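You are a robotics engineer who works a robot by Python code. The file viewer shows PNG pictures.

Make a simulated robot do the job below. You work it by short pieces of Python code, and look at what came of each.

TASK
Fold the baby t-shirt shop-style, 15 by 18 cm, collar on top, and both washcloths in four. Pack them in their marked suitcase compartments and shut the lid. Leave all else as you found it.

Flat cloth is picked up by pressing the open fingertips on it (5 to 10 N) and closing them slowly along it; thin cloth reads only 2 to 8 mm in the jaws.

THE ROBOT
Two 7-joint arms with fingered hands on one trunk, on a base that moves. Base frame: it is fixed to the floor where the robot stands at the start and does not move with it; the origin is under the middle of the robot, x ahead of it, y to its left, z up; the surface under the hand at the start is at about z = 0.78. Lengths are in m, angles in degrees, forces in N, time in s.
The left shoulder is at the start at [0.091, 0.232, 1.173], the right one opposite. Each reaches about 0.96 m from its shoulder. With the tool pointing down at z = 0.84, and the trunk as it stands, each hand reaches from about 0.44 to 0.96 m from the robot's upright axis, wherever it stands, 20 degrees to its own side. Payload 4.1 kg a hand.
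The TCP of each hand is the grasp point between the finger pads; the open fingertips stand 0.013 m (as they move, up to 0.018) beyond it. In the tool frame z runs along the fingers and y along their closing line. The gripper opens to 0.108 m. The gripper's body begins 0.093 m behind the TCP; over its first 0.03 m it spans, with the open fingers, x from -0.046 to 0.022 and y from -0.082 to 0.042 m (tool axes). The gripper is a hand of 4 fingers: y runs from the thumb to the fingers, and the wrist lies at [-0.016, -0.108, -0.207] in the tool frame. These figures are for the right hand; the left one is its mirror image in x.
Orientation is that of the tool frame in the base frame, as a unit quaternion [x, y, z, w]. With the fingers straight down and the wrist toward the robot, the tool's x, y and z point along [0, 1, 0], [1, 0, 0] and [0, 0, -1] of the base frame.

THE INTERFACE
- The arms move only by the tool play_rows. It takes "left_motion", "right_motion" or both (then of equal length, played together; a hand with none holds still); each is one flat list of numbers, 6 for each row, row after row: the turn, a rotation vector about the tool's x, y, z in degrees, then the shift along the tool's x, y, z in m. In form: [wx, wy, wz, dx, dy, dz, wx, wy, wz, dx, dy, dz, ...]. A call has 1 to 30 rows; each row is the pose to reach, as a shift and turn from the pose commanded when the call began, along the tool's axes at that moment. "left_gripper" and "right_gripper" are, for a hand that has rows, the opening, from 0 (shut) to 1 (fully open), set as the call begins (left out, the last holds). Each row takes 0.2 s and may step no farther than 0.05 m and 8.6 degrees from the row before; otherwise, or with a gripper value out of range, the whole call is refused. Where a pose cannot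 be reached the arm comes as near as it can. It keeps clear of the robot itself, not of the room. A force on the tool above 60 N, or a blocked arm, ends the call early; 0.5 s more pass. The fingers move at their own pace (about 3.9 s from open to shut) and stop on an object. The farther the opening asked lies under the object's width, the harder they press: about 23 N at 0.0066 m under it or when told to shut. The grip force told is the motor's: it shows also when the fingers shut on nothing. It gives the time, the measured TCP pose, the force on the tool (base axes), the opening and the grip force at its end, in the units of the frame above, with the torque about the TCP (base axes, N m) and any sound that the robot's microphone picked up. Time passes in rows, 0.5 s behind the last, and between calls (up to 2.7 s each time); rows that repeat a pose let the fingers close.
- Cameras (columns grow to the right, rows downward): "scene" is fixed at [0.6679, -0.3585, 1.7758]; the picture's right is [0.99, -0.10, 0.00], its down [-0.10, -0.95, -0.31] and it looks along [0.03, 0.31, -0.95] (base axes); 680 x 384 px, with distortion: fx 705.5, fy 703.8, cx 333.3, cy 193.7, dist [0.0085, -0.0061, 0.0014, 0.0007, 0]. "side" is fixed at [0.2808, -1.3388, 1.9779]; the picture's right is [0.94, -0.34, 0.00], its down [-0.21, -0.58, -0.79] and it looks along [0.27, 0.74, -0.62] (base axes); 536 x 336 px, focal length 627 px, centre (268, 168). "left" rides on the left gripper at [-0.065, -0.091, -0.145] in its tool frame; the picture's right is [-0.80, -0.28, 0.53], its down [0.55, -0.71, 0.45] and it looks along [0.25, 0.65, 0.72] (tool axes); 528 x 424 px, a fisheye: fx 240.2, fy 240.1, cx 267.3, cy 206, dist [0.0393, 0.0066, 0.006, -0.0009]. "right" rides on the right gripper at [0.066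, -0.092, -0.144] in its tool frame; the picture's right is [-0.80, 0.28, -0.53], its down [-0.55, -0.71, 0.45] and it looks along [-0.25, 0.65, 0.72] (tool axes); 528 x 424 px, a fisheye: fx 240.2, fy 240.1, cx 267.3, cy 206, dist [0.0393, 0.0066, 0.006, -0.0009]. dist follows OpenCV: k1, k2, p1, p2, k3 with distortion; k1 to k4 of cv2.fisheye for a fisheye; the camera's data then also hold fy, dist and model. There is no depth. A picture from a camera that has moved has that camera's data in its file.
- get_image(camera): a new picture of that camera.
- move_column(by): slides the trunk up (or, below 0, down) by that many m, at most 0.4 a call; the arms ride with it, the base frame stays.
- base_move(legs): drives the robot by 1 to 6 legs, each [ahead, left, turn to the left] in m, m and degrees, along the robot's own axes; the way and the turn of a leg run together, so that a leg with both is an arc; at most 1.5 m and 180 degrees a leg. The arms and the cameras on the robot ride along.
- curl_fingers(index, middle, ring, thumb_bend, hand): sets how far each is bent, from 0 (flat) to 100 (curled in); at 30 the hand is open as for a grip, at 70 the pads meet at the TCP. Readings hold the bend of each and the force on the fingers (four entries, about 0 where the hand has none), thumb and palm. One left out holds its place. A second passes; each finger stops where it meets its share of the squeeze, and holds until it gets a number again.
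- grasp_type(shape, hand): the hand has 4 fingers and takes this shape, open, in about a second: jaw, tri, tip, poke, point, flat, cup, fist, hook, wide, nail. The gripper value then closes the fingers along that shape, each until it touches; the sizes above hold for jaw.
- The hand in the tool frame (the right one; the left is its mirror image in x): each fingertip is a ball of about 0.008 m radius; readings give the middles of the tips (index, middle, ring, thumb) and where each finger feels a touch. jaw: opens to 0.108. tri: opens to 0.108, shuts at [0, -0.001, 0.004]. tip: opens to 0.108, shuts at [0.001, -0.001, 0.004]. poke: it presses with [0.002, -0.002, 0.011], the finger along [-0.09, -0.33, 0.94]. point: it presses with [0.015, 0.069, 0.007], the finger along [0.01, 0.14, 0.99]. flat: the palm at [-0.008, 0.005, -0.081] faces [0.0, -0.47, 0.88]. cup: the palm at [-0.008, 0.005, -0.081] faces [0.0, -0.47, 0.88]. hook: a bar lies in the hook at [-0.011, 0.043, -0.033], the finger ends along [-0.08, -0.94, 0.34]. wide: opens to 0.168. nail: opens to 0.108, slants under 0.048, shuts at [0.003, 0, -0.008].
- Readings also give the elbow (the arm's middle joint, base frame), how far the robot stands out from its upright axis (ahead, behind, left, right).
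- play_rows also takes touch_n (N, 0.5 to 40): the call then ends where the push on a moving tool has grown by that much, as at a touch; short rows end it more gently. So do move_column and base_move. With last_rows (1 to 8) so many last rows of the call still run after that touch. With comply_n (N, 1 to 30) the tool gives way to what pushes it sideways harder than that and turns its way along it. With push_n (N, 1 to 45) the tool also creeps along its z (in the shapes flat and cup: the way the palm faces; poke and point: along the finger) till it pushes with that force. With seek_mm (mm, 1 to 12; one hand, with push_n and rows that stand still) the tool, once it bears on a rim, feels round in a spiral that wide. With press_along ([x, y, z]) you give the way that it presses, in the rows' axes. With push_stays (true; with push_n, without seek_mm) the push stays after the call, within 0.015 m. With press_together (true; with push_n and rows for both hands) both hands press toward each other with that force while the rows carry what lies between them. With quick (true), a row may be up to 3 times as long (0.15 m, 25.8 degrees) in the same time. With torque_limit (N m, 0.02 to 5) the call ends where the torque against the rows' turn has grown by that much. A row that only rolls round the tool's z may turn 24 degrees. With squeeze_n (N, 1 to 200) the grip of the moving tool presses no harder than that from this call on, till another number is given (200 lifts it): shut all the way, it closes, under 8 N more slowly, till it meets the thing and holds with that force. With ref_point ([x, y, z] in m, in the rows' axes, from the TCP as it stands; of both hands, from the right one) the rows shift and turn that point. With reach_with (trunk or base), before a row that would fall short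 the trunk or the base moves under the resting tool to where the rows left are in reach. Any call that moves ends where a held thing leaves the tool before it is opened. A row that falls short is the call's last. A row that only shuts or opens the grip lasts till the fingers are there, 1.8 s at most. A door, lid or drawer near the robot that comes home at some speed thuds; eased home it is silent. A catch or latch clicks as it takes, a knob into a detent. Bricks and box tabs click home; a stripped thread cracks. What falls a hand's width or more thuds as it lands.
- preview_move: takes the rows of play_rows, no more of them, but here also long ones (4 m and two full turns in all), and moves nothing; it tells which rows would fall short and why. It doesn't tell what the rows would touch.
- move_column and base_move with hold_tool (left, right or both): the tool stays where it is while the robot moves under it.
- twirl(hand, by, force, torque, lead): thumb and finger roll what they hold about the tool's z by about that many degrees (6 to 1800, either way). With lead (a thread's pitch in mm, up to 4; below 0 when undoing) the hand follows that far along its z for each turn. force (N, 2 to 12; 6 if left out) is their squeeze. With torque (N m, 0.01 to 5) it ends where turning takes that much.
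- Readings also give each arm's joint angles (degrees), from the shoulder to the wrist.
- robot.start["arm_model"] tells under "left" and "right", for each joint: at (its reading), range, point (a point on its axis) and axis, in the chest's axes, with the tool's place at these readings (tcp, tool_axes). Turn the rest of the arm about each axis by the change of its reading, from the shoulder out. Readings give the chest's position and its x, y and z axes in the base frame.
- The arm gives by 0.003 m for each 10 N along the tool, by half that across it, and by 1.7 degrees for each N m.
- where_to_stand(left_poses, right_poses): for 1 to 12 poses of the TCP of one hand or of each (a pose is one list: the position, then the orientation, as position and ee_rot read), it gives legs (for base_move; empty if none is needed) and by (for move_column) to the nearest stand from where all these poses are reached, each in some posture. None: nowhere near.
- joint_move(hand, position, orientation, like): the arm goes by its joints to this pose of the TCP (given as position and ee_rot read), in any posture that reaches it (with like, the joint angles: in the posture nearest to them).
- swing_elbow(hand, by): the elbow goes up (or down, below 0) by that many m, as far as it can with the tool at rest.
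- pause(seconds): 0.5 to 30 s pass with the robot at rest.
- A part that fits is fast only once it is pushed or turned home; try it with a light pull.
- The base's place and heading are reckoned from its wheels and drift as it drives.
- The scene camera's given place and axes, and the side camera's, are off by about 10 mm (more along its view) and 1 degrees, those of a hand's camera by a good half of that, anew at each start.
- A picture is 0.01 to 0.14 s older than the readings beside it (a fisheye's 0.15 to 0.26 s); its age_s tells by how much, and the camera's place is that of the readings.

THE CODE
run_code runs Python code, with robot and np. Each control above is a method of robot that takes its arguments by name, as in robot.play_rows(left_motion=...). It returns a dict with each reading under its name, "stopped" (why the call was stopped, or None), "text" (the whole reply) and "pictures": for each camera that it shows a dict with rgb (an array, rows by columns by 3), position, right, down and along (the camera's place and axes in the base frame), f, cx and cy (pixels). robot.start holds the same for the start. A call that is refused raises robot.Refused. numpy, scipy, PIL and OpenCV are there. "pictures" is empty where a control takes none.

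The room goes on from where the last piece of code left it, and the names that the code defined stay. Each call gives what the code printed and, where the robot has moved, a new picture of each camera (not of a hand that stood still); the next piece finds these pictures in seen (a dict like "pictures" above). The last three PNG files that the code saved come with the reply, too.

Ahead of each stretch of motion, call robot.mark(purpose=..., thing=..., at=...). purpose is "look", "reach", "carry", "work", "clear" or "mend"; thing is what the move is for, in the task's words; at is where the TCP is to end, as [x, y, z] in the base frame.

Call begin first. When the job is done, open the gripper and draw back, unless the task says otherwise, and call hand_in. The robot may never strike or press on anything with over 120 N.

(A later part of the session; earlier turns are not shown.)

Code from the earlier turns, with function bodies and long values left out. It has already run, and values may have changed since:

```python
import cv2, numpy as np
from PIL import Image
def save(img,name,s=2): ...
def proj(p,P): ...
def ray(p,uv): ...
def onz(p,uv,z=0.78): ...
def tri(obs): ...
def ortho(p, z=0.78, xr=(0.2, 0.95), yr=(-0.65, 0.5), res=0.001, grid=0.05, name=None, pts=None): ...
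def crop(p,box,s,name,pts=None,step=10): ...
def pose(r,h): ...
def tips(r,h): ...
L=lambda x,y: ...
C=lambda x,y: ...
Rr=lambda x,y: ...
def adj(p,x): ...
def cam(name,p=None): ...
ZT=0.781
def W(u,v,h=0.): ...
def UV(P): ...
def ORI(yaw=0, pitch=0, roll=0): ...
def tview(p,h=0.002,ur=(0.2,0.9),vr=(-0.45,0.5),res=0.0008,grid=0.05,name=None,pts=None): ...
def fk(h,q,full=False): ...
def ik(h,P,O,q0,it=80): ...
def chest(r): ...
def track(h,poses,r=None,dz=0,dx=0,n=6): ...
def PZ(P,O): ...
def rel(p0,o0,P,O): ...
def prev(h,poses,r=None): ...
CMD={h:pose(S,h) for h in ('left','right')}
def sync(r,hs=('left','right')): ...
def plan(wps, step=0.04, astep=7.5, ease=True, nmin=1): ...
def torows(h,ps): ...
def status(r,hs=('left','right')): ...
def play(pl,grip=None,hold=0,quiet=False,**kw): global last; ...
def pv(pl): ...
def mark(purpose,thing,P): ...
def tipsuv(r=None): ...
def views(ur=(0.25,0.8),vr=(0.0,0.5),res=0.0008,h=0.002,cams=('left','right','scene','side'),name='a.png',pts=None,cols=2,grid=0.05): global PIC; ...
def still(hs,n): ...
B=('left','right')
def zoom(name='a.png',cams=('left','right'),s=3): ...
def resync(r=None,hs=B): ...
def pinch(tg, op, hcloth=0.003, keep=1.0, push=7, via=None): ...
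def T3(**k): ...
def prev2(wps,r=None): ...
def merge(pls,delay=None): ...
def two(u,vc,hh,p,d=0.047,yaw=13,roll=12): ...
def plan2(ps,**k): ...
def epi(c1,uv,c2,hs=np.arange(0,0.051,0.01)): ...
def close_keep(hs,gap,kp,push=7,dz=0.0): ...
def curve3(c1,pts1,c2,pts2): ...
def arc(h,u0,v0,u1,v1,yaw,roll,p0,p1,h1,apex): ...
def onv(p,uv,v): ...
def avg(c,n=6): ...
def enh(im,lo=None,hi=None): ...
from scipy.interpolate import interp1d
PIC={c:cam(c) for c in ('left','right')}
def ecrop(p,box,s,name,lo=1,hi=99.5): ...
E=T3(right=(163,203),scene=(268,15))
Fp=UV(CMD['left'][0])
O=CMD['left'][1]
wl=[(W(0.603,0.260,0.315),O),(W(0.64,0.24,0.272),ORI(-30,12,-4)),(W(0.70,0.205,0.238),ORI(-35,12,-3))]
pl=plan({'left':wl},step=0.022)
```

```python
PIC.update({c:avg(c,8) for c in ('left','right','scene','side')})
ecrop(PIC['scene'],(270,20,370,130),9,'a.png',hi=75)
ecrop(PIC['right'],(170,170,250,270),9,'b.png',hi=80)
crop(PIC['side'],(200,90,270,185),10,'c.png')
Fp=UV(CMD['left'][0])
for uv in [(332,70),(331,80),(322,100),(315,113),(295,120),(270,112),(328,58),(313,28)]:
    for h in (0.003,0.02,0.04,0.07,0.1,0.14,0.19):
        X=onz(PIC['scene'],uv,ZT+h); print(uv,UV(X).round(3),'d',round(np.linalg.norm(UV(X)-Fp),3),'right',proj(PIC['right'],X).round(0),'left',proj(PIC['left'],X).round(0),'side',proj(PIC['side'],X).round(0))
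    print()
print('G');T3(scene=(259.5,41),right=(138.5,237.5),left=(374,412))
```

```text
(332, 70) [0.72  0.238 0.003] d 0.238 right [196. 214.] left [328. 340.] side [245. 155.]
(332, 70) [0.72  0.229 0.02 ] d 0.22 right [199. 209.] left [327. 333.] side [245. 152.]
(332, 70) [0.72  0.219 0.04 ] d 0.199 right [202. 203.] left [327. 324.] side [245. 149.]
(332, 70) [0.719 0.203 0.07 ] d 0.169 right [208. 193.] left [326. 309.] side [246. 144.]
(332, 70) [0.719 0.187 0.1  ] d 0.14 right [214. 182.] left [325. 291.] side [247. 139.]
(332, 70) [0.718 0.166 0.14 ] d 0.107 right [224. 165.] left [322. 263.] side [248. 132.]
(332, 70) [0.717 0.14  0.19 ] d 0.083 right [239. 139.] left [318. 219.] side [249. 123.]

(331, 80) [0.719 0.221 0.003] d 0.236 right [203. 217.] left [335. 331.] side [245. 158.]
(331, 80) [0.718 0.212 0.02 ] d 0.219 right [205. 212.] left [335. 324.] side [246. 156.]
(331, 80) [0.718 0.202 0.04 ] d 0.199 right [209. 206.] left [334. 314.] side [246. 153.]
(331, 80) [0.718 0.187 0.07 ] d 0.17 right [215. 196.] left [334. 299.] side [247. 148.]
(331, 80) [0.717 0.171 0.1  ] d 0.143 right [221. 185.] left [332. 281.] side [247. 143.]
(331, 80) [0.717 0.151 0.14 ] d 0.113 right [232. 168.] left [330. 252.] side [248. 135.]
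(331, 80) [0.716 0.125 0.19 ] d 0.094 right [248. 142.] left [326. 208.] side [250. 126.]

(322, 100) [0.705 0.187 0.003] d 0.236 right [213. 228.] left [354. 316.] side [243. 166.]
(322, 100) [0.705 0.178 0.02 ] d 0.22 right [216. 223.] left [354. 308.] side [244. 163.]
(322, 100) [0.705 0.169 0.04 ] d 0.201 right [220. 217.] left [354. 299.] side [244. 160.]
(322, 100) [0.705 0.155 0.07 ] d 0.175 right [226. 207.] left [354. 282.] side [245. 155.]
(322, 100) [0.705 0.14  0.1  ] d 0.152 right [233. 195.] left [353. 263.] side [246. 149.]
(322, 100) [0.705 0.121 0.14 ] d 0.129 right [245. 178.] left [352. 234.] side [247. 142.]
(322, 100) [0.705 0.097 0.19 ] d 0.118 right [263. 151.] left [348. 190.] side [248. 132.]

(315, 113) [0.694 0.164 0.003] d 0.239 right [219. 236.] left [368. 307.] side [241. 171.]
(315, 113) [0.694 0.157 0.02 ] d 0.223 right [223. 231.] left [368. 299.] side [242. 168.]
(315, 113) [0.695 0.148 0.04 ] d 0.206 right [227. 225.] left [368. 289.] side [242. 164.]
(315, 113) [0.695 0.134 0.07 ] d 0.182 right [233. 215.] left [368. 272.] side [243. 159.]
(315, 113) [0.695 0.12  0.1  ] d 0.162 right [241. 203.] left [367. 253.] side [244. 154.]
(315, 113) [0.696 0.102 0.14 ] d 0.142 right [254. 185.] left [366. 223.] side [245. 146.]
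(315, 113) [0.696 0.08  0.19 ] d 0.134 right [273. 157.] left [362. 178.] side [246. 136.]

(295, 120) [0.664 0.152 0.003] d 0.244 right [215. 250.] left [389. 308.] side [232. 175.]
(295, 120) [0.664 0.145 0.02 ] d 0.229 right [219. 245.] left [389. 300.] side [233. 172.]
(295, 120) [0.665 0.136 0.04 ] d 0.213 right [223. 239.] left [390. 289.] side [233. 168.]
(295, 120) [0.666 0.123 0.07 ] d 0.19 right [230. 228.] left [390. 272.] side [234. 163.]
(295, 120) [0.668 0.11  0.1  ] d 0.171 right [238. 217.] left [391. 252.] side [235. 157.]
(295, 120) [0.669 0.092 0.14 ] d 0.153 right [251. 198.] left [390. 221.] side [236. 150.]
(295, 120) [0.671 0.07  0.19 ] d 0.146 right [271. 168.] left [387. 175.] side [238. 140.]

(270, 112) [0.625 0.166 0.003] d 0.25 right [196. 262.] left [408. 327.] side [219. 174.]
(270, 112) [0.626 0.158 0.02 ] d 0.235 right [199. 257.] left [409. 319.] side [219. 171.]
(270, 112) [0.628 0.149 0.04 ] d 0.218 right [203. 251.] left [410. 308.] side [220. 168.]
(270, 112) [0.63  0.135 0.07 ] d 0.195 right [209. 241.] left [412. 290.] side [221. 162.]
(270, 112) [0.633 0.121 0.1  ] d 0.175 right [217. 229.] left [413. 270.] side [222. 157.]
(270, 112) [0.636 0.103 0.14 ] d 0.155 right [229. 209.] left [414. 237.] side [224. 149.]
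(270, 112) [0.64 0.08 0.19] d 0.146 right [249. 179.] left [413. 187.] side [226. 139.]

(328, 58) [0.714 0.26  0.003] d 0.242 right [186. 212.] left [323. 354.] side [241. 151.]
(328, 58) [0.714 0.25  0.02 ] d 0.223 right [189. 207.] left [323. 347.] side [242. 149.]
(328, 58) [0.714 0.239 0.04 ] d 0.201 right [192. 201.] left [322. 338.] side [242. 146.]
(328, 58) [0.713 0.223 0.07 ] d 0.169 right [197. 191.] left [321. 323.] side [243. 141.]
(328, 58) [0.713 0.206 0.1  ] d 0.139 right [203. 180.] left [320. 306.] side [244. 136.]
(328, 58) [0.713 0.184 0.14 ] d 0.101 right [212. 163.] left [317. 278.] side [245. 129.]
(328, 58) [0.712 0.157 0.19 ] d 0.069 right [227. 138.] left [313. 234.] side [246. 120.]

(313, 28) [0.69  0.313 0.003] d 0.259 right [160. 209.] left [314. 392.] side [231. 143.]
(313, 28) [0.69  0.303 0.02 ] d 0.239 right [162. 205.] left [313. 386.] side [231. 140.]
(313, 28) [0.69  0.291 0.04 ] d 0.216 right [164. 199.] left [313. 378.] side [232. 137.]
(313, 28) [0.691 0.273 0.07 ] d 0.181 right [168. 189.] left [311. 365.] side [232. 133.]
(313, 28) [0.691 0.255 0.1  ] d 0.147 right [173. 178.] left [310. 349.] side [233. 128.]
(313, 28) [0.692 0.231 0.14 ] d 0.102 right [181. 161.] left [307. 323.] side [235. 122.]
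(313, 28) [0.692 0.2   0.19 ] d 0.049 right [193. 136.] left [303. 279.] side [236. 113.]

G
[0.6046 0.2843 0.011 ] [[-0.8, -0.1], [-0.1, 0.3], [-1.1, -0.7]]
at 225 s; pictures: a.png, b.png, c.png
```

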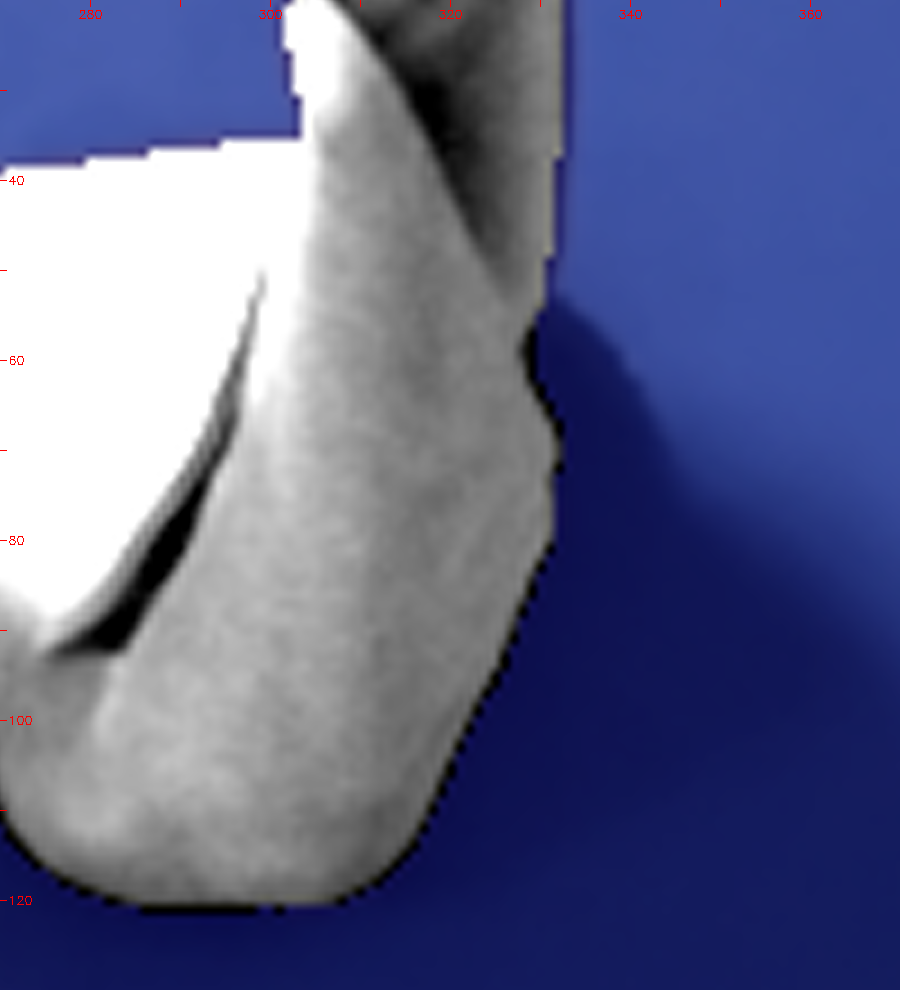

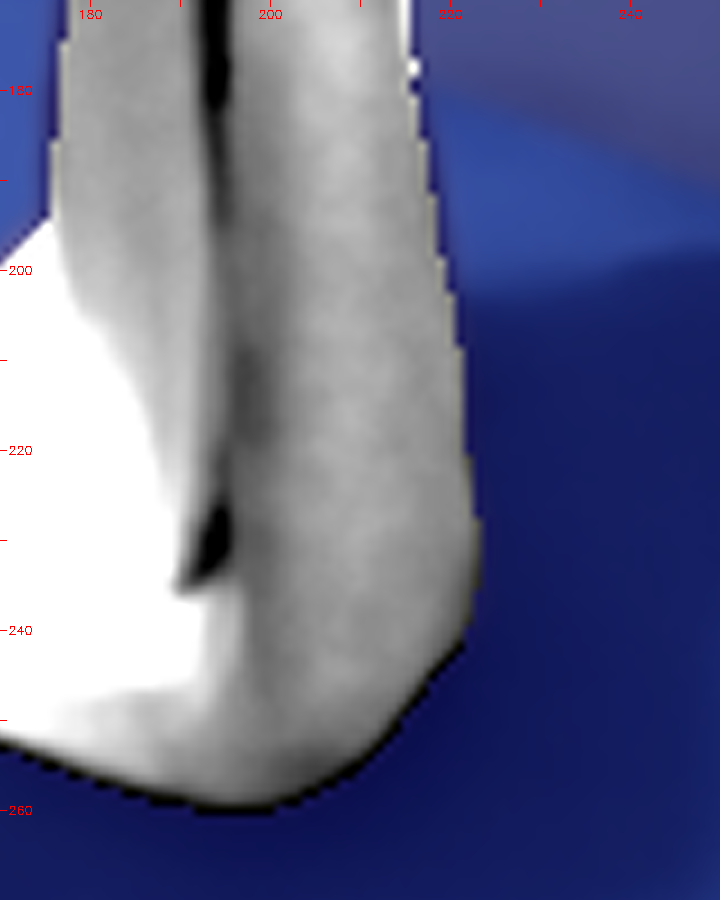

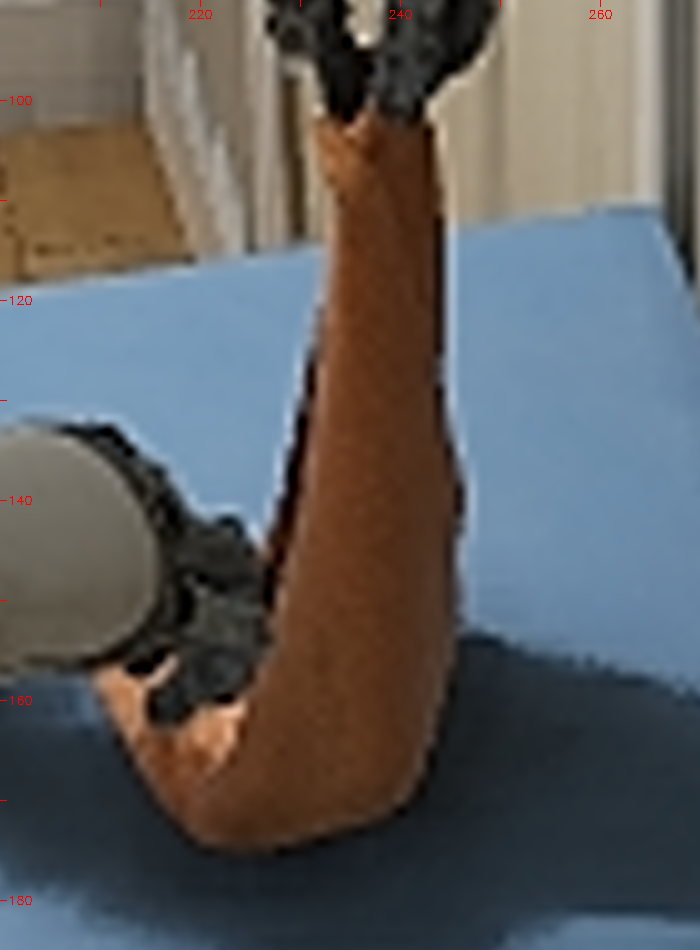

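```python
wl=[(W(0.692,0.212,0.214),ORI(-33,11,-3)),(W(0.67,0.25,0.182),ORI(-25,9,-3)),(W(0.64,0.31,0.138),ORI(-15,6,-4)),(W(0.62,0.355,0.10),ORI(-8,4,-5))]
wr=[(W(0.57,0.025,0.185),ORI(16,9,28)),(W(0.60,0.05,0.17),ORI(19,7,21)),(W(0.64,0.09,0.135),ORI(23,3,11)),(W(0.67,0.13,0.10),ORI(25,0,5))]
pl=plan({'left':wl,'right':wr},step=0.022)
if pv(pl):
    mark('work','orange washcloth, lay its next corner flat',wl[-1][0])
    r=play(pl,grip={'right':0.29})
PIC.update({c:avg(c,2) for c in ('left','right','scene','side')})
views((0.52,0.82),(0.08,0.42),res=0.0006,h=0.004,name='a.png')
Image.fromarray(np.hstack([cv2.resize(PIC[c]['rgb'],None,fx=1.7,fy=1.7,interpolation=cv2.INTER_CUBIC) for c in ('left','right')])).save('b.png')
```

```text
12 rows: every row is in reach
left uvh [0.6198 0.3556 0.1001] err [-0.0001  0.0006  0.0001] 0.3 F [-0.3, 0.5, -0.7] w 0.0 gf 23.4 ff [0.0, 0.0, 0.0, 0.1, 0.0, 0.0] q [22, 46, -35, 103, 34, -54, 32]
right uvh [0.6697 0.1309 0.0999] err [-0.0002  0.0009 -0.0001] 0.2 F [1.4, -0.2, 0.0] w 0.0324 gf 0.1 ff [0.0, 0.1, 0.0, 0.0, 0.0, 0.0] q [70, 26, -96, 87, 32, -48, 87]
t 227.5 stopped None []
at 228 s; pictures: scene, right, left, side, a.png, b.png
```

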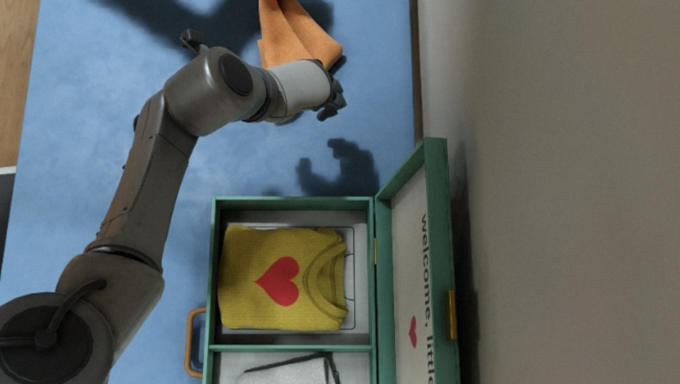

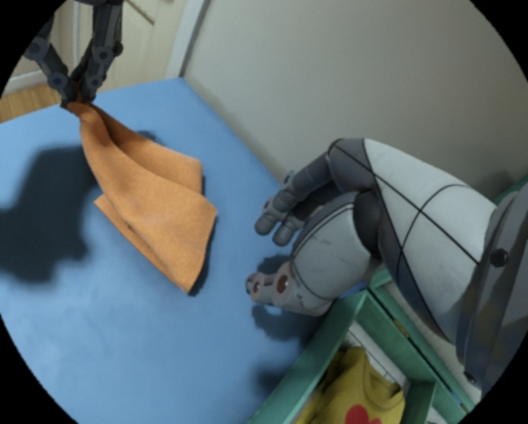

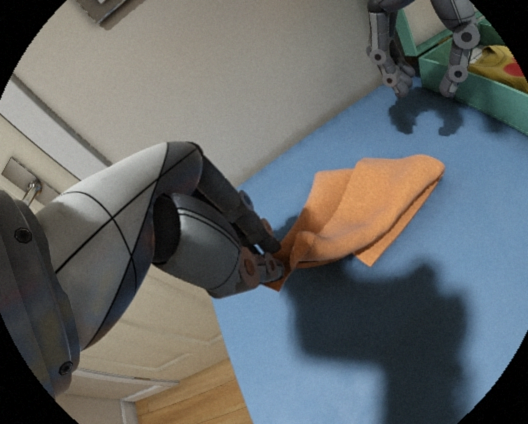

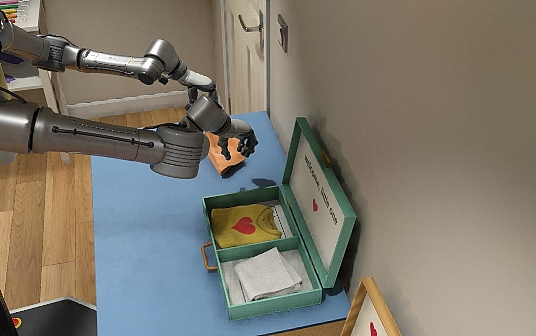

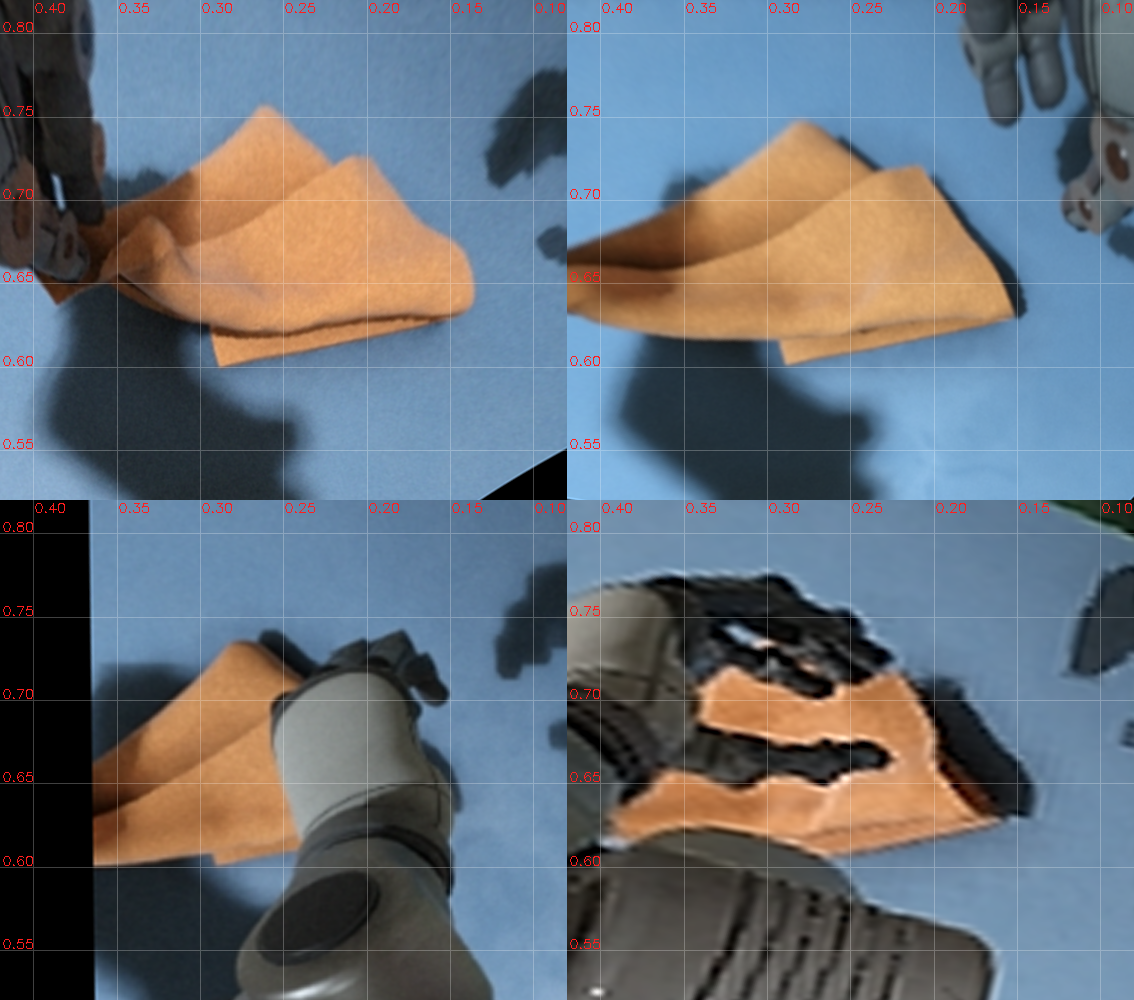

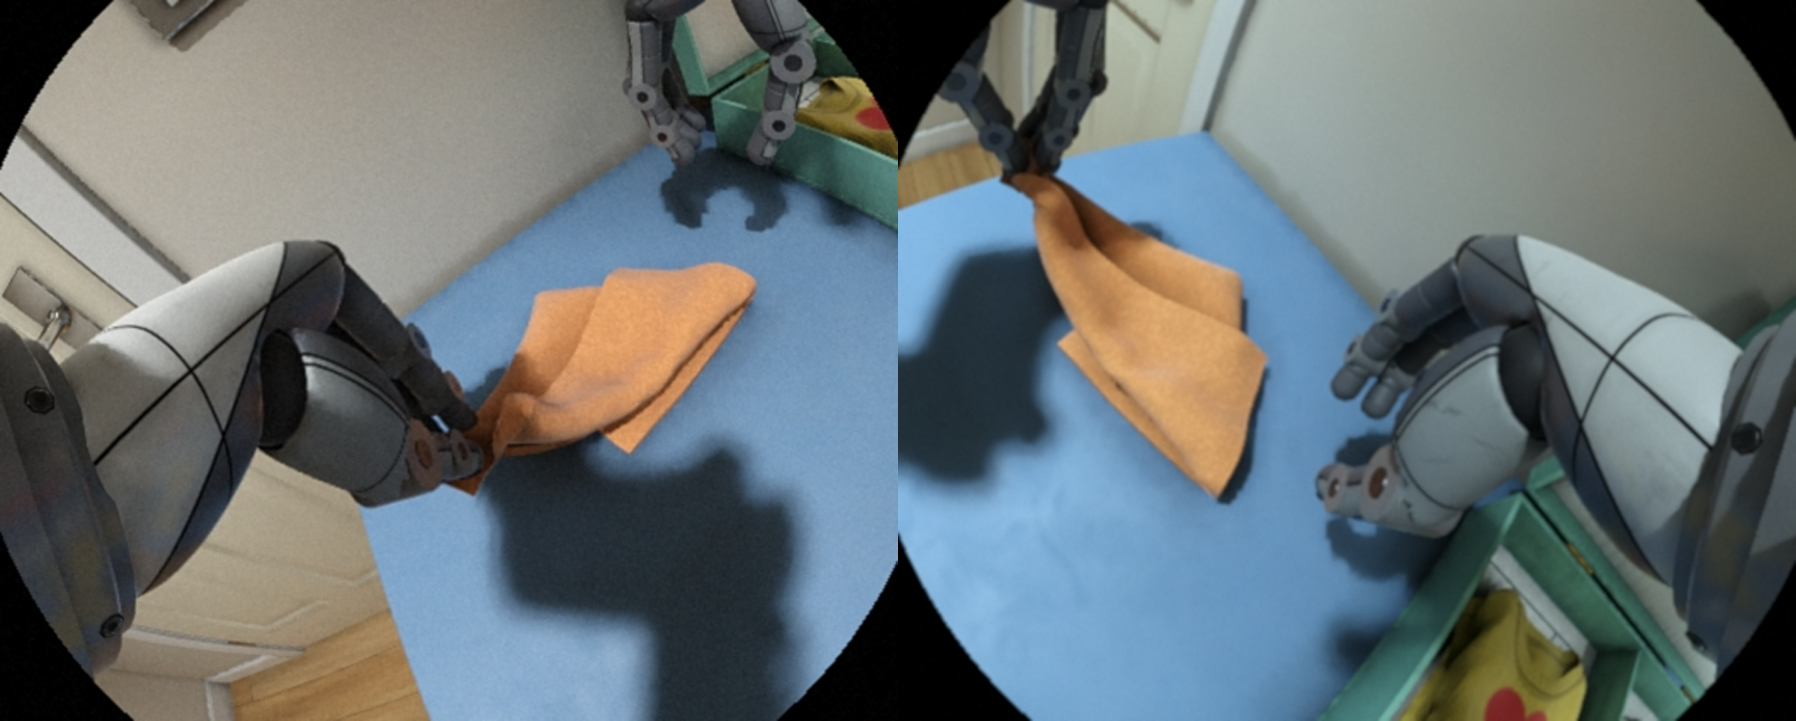

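```python
PIC.update({c:avg(c,8) for c in ('left','right','scene','side')})
crop(PIC['right'],(140,140,240,305),6.5,'a.png')
crop(PIC['left'],(300,135,455,235),7,'b.png')
crop(PIC['side'],(200,125,265,190),14,'c.png')
```

```text
at 228 s; pictures: a.png, b.png, c.png
```

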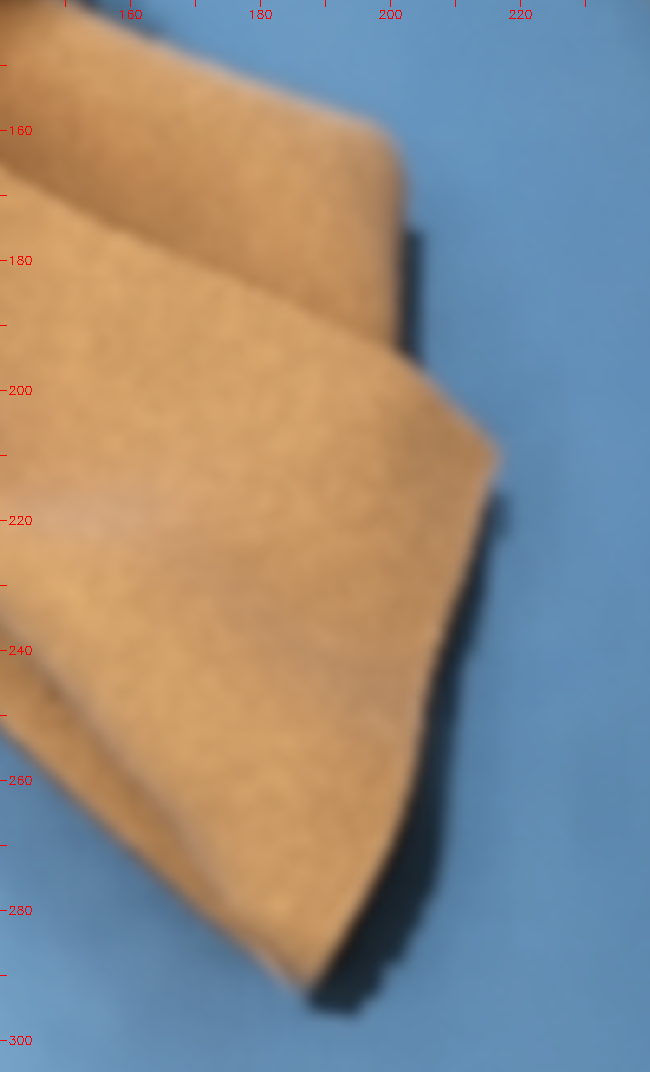

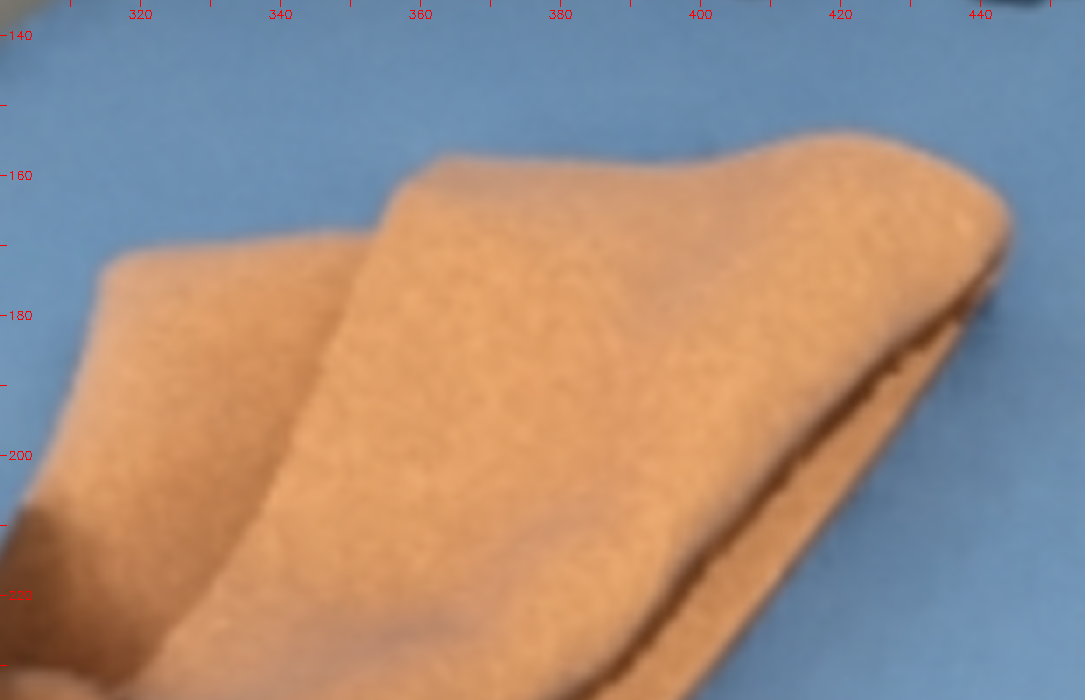

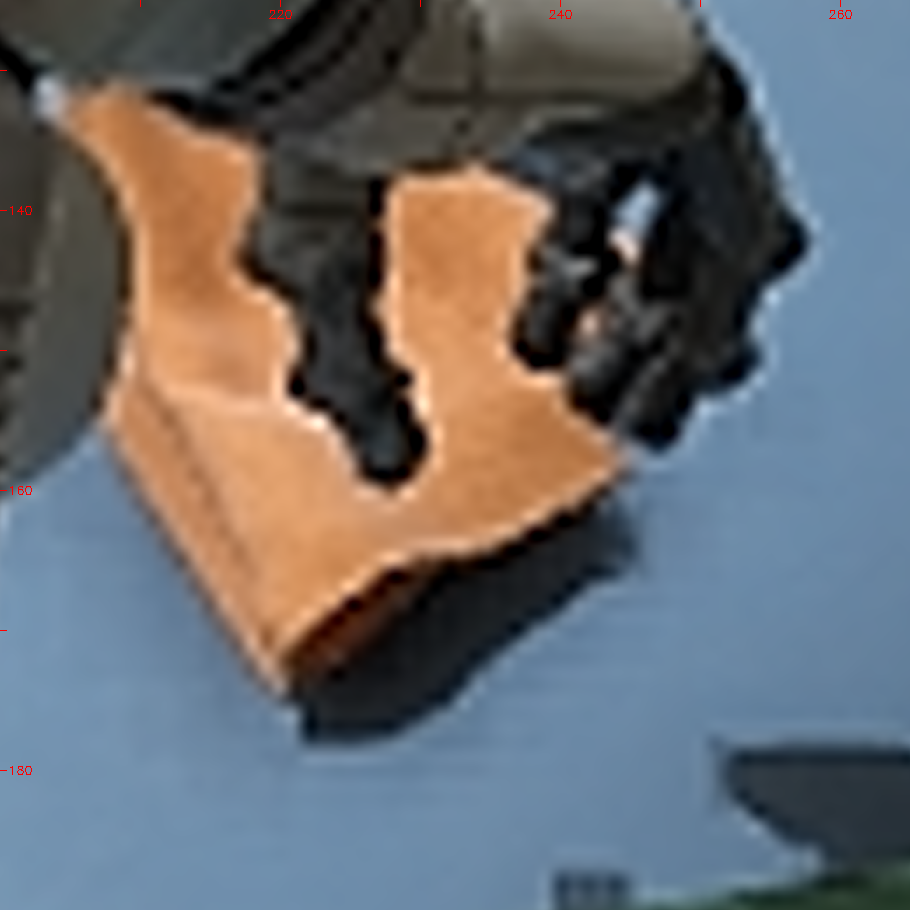

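```python
print('E');E=T3(right=(217,210),left=(363,157.3),side=(245,158)); T3(right=(217,210),left=(363,157.3))
print('edge pt'); T3(right=(201,194),left=(352,172)); T3(right=(201,194),left=(355,166))
print('lower edge'); T3(right=(205,250),left=(410,155),side=(231,165)); T3(right=(200,270),left=(428,155),side=(226,167))
print('fold end'); T3(right=(187,292),left=(444,170),side=(220,174))
print('fold2'); T3(right=(200,161),left=(316,172),scene=(342,47))
# shadow of the tip
for c,uv in [('right',(218,221)),('side',(245,165)),('right',(205,176)),('right',(205,195)),('right',(208,275)),('side',(230,176))]: print(c,uv,UV(onz(PIC[c],uv,ZT)).round(3))
print('fold sil');
for h in (0.01,0.02): print([UV(onz(PIC['right'],uv,ZT+h)).round(3) for uv in [(202,168),(201,180),(201,192)]],[UV(onz(PIC['left'],uv,ZT+h)).round(3) for uv in [(320,171),(335,169.5),(352,168)]])
print(np.linalg.norm(E-UV(CMD['left'][0])))
```

```text
E
[0.7141 0.2049 0.0168] [[0.6, -1.2], [0.4, 0.2], [-0.2, 0.3]]
[0.7141 0.2047 0.0161] [[0.5, -0.7], [0.6, 0.5]]
edge pt
[0.7084 0.2305 0.0158] [[-0.6, 0.8], [-0.7, -0.6]]
[0.7022 0.2263 0.0274] [[-0.2, 0.3], [-0.3, -0.2]]
lower edge
[0.6645 0.1709 0.0271] [[0.5, 1.8], [-1.0, 0.4], [-0.1, -0.3]]
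[0.6465 0.1588 0.0308] [[0.3, 0.7], [-0.8, -0.1], [-0.2, -0.0]]
fold end
[0.6272 0.1512 0.0139] [[-0.4, 0.8], [-0.4, -0.1], [0.1, -0.1]]
fold2
[0.7344 0.2669 0.0251] [[1.4, -0.4], [0.0, 0.9], [-0.6, -0.0]]
right (218, 221) [0.714 0.196 0.   ]
side (245, 165) [0.712 0.193 0.   ]
right (205, 176) [0.742 0.258 0.   ]
right (205, 195) [0.723 0.234 0.   ]
right (208, 275) [0.661 0.153 0.   ]
side (230, 176) [0.657 0.151 0.   ]
fold sil
[array([0.739, 0.265, 0.01 ]), array([0.726, 0.25 , 0.01 ]), array([0.715, 0.236, 0.01 ])] [array([0.748, 0.257, 0.01 ]), array([0.733, 0.241, 0.01 ]), array([0.717, 0.224, 0.01 ])]
[array([0.732, 0.26 , 0.02 ]), array([0.719, 0.245, 0.02 ]), array([0.709, 0.232, 0.02 ])] [array([0.738, 0.26 , 0.02 ]), array([0.724, 0.245, 0.02 ]), array([0.709, 0.228, 0.02 ])]
0.19570610795140164
at 228 s; pictures: none, as the robot has not moved
```

```python
def curve(pts,n=150):
    pts=np.array(pts,float); return interp1d(np.arange(len(pts)),pts,axis=0)(np.linspace(0,len(pts)-1,n))
CL=curve([(363,157.3),(375,157.5),(385,158),(395,158.3),(405,157),(412,154.5),(420,153.5),(430,156),(440,162)])
CS=curve([(245,158.2),(242,160),(238,162),(234,164.2),(230,165.2),(226,167.5),(220,172)])
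for uv in [(217,210),(215.5,215),(214,220),(212,226),(210,232),(206.5,243),(204.5,255),(201,268)]:
    best=[]
    for h in np.arange(0.005,0.04,0.0005):
        X=onz(PIC['right'],uv,ZT+h); a=np.linalg.norm(CL-proj(PIC['left'],X),axis=1).min(); b=np.linalg.norm(CS-proj(PIC['side'],X),axis=1).min()
        best.append((h,a,b,UV(X)))
    print(uv,'left',min(best,key=lambda q:q[1])[3].round(4),'side',min(best,key=lambda q:q[2])[3].round(4))
def tcp_for(M,O,g):  # TCP that puts the middle between index and middle tips at M (right hand)
    return W(*M)-O.apply([-0.001,0.008+0.053*g,0.0045])
for yaw in (-42,-30):
  for p in (-35,-28):
    O=ORI(yaw,p,0); d=np.array([np.cos(np.radians(yaw)),np.sin(np.radians(yaw))]); C=np.array([0.6957,0.1927])
    w=[(tcp_for((*(C+0.025*d),0.04),O,0.5),O),(tcp_for((*(C+0.02*d),0.01),O,0.5),O),(tcp_for((*(C-0.012*d),0.01),O,0.5),O)]
    print(yaw,p); pv(plan({'right':w}))
```

```text
(217, 210) left [0.712  0.2039 0.0175] side [0.7126 0.2042 0.0165]
(215.5, 215) left [0.706  0.1996 0.018 ] side [0.7066 0.1999 0.017 ]
(214, 220) left [0.6998 0.1954 0.019 ] side [0.7006 0.1958 0.0175]
(212, 226) left [0.6931 0.1909 0.019 ] side [0.6933 0.191  0.0185]
(210, 232) left [0.686  0.1864 0.02  ] side [0.6863 0.1865 0.0195]
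(206.5, 243) left [0.6733 0.1783 0.023 ] side [0.6742 0.1786 0.021 ]
(204.5, 255) left [0.6605 0.1686 0.0295] side [0.6615 0.1689 0.027 ]
(201, 268) left [0.6487 0.1604 0.031 ] side [0.6496 0.1606 0.0285]
-42 -35
13 rows: right hand would fall short: row 10, 11, 12, 13 (row 10: the arm is stretched; short by 0.005 m and 4.0 degrees; the last pose is in reach with the trunk moved by -0.1 m; with reach_with the robot looks for a place from which the rows are in reach)
-42 -28
13 rows: right hand would fall short: row 11, 12, 13 (row 11: the arm is stretched; short by 0.018 m and 5.0 degrees; the last pose is in reach with the trunk moved by -0.05 m; with reach_with the robot looks for a place from which the rows are in reach)
-30 -35
12 rows: right hand would fall short: row 9, 10, 11, 12 (row 9: the arm is stretched; short by 0.008 m and 6.0 degrees; the last pose is in reach with the trunk moved by -0.1 m; with reach_with the robot looks for a place from which the rows are in reach)
-30 -28
11 rows: right hand would fall short: row 9, 10, 11 (row 9: the arm is stretched; short by 0.015 m and 5.0 degrees; the last pose is in reach with the trunk moved by -0.05 m; with reach_with the robot looks for a place from which the rows are in reach)
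at 228 s; pictures: scene, side
```

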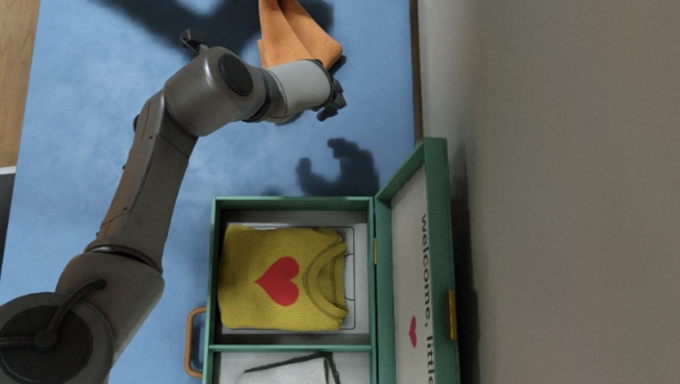

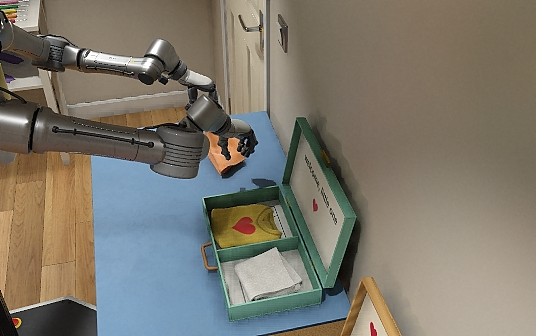

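```python
for yaw,p,ro in [(-25,-20,0),(-15,-20,0),(-15,-15,0),(-10,-20,3),(-5,-20,0),(-5,-25,0),(5,-25,0),(-15,-20,5),(-25,-12,3),(-35,-15,3)]:
    O=ORI(yaw,p,ro); d=np.array([np.cos(np.radians(yaw)),np.sin(np.radians(yaw))]); C=np.array([0.703,0.203])
    w=[(tcp_for((*(C+0.03*d),0.04),O,0.45),O),(tcp_for((*(C+0.025*d),0.009),O,0.45),O),(tcp_for((*(C-0.008*d),0.012),O,0.45),O)]
    print(yaw,p,ro,end=' '); pv(plan({'right':w}))
```

```text
-25 -20 0 10 rows: right hand would fall short: row 8, 9, 10 (row 8: the arm is stretched; short by 0.019 m and 6.0 degrees; the last pose is in reach with the trunk moved by -0.05 m; with reach_with the robot looks for a place from which the rows are in reach)
-15 -20 0 9 rows: right hand would fall short: row 7, 8 (row 7: the arm is stretched; short by 0.019 m and 4.0 degrees; another posture of the arm reaches the last pose; with reach_with the robot looks for a place from which the rows are in reach)
-15 -15 0 9 rows: right hand would fall short: row 7, 8 (row 7: the arm is stretched; short by 0.011 m and 2.0 degrees; another posture of the arm reaches the last pose; with reach_with the robot looks for a place from which the rows are in reach)
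-10 -20 3 8 rows: right hand would fall short: row 6, 7 (row 6: the arm is stretched; short by 0.005 m and 1.0 degrees; another posture of the arm reaches the last pose; with reach_with the robot looks for a place from which the rows are in reach)
-5 -20 0 8 rows: right hand would fall short: row 6, 7 (row 6: the arm is stretched; short by 0.018 m and 3.0 degrees; another posture of the arm reaches the last pose; with reach_with the robot looks for a place from which the rows are in reach)
-5 -25 0 8 rows: right hand would fall short: row 5, 6, 7, 8 (row 5: the arm is stretched; short by 0.003 m and 1.0 degrees; the last pose is in reach with the trunk moved by -0.05 m; with reach_with the robot looks for a place from which the rows are in reach)
5 -25 0 7 rows: right hand would fall short: row 5, 6, 7 (row 5: the arm is stretched; short by 0.022 m and 6.0 degrees; the last pose is in reach with the trunk moved by -0.05 m; with reach_with the robot looks for a place from which the rows are in reach)
-15 -20 5 9 rows: every row is in reach
-25 -12 3 10 rows: right hand would fall short: row 9 (row 9: the arm would meet the robot's body; short by 0.024 m and 0.0 degrees; another posture of the arm reaches the last pose; with reach_with the robot looks for a place from which the rows are in reach)
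-35 -15 3 11 rows: right hand would fall short: row 9, 10, 11 (row 9: the arm is stretched; short by 0.01 m and 3.0 degrees; the last pose is in reach with the trunk moved by -0.05 m; with reach_with the robot looks for a place from which the rows are in reach)
at 228 s; pictures: scene, side
```

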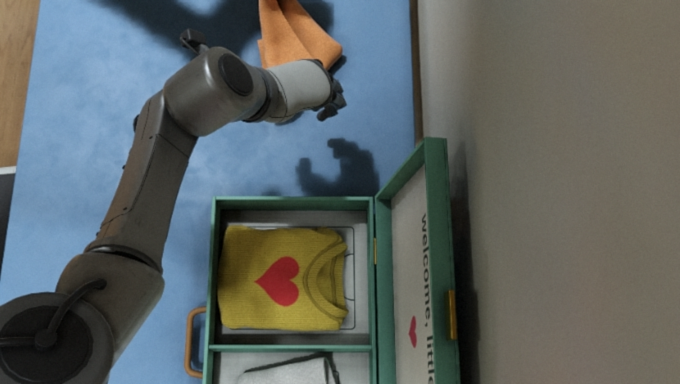

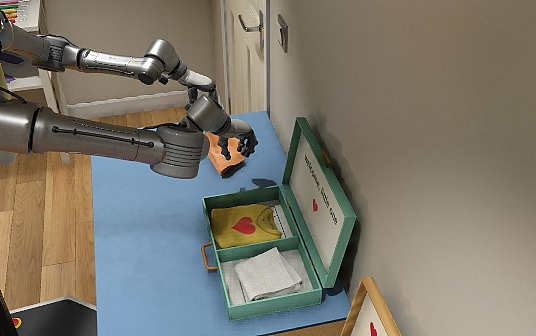

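```python
def pq(P,O): return [float(a) for a in P]+[float(a) for a in O.as_quat()]
O=ORI(-40,-30,0); d=np.array([np.cos(np.radians(-40)),np.sin(np.radians(-40))]); C=np.array([0.6957,0.1927])
sc=[pq(tcp_for((*(C+0.02*d),0.009),O,0.45),O),pq(tcp_for((*(C-0.02*d),0.025),O,0.45),O)]
Rl=[pq(W(0.67,0.095,0.275),ORI(0,10,10)),pq(W(0.43,0.095,0.052),ORI(0,10,3)),pq(W(0.395,0.095,0.035),ORI(0,10,3)),pq(W(0.63,0.095,0.026),ORI(0,-20,3)),pq(W(0.517,0.1,0.017),ORI(90,0,-6)),pq(W(0.517,0.314,0.031),ORI(90,-6,-6))]
Ll=[pq(*CMD['left']),pq(W(0.67,0.31,0.275),ORI(-8,10,-3)),pq(W(0.395,0.31,0.035),ORI(-8,10,-3)),pq(W(0.60,0.1,0.017),ORI(-90,0,-6))]
for a,b in [(None,sc),(Ll,Rl),(Ll,sc+Rl)]:
    k={'right_poses':b}; 
    if a: k['left_poses']=a
    print(robot.where_to_stand(**k)['text'][:400]); print()
```

```text
legs: [[0.15, 0.075, 0.0]]
by: -0.1

legs: [[0.075, 0.0, 0.0]]
by: -0.1

legs: [[0.225, 0.0, 0.0]]
by: 0.0
at 228 s; pictures: scene, side
```

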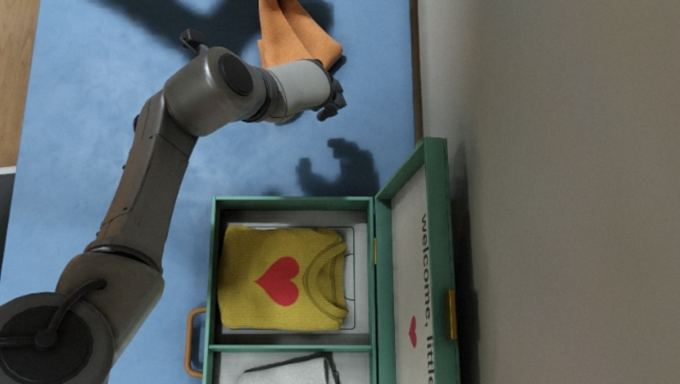

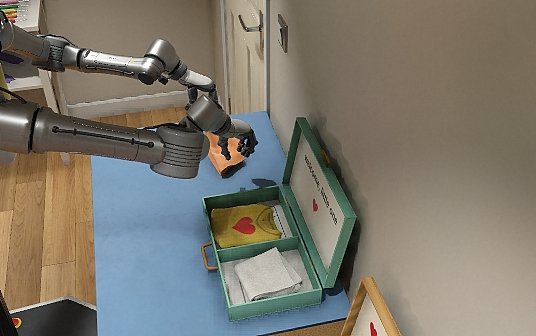

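```python
for dz in (0.08,0.10):
  for yaw,p,ro in [(-42,-28,0),(-42,-28,2),(-45,-24,1)]:
    O=ORI(yaw,p,ro); d=np.array([np.cos(np.radians(yaw)),np.sin(np.radians(yaw))]); C=np.array([0.694,0.1915])
    w=[(tcp_for((*(C+0.02*d),0.03+dz),O,0.5),O),(tcp_for((*(C+0.016*d),0.009+dz),O,0.5),O),(tcp_for((*(C-0.012*d),0.009+dz),O,0.5),O)]
    print(dz,yaw,p,ro,end=' '); pv(plan({'right':w}))
```

```text
0.08 -42 -28 0 12 rows: every row is in reach
0.08 -42 -28 2 12 rows: every row is in reach
0.08 -45 -24 1 13 rows: every row is in reach
0.1 -42 -28 0 12 rows: every row is in reach
0.1 -42 -28 2 12 rows: every row is in reach
0.1 -45 -24 1 13 rows: every row is in reach
at 228 s; pictures: scene, side
```

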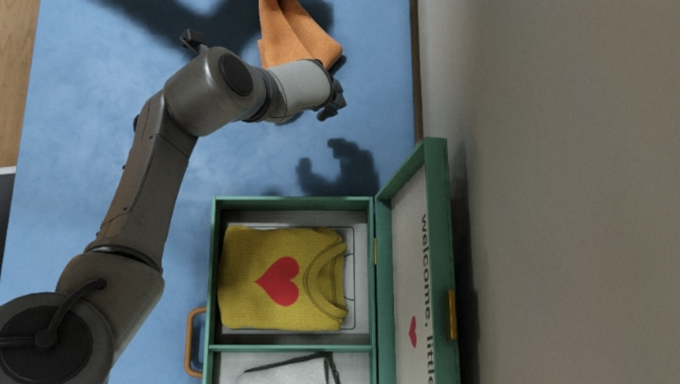

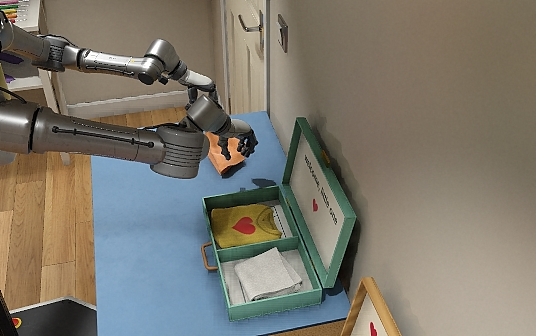

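```python
yaw=-46; OS=ORI(yaw,-28,1); d=np.array([np.cos(np.radians(yaw)),np.sin(np.radians(yaw))]); C=np.array([0.694,0.1915])
P=tcp_for((*(C+0.02*d),0.118),OS,0.5)
pl=plan({'right':[(P,OS)]})
if pv(pl):
    mark('reach','orange washcloth, second corner',tcp_for((*(C+0.016*d),0.009),OS,0.5))
    r=play(pl,grip={'right':0.5})
    if not r['stopped']:
        r=robot.move_column(by=-0.085,hold_tool='left'); last=r
        print(r['stopped'],r['chest position'] if 'chest position' in r else '')
        for h in B: print(h,UV(pose(r,h)[0]).round(4),UV(CMD[h][0]).round(4))
        print([t.round(4) for t in tipsuv(r)[4:]])
PIC.update({c:avg(c,4) for c in ('left','right','scene','side')})
Image.fromarray(np.hstack([cv2.resize(PIC[c]['rgb'],None,fx=1.7,fy=1.7,interpolation=cv2.INTER_CUBIC) for c in ('left','right')])).save('b.png')
```

```text
12 rows: every row is in reach
right uvh [0.6884 0.1985 0.1378] err [-0.0002  0.0006 -0.0004] 0.3 F [-0.1, -0.9, -0.6] w 0.0527 gf 0.3 ff [0.0, 0.0, 0.0, 0.1, 0.1, 0.0] q [77, 2, -78, 48, 70, -81, 115]
t 231.2 stopped None []
None [0.0055, 0.0023, 1.2239]
left [0.6201 0.3553 0.0997] [0.62  0.355 0.1  ]
right [0.6877 0.1982 0.0537] [0.6887 0.198  0.1382]
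[array([0.715 , 0.1839, 0.0339]), array([0.6999, 0.1715, 0.0331]), array([0.6896, 0.1571, 0.0361]), array([0.6631, 0.2194, 0.0676])]
at 233 s; pictures: scene, right, side, b.png
```

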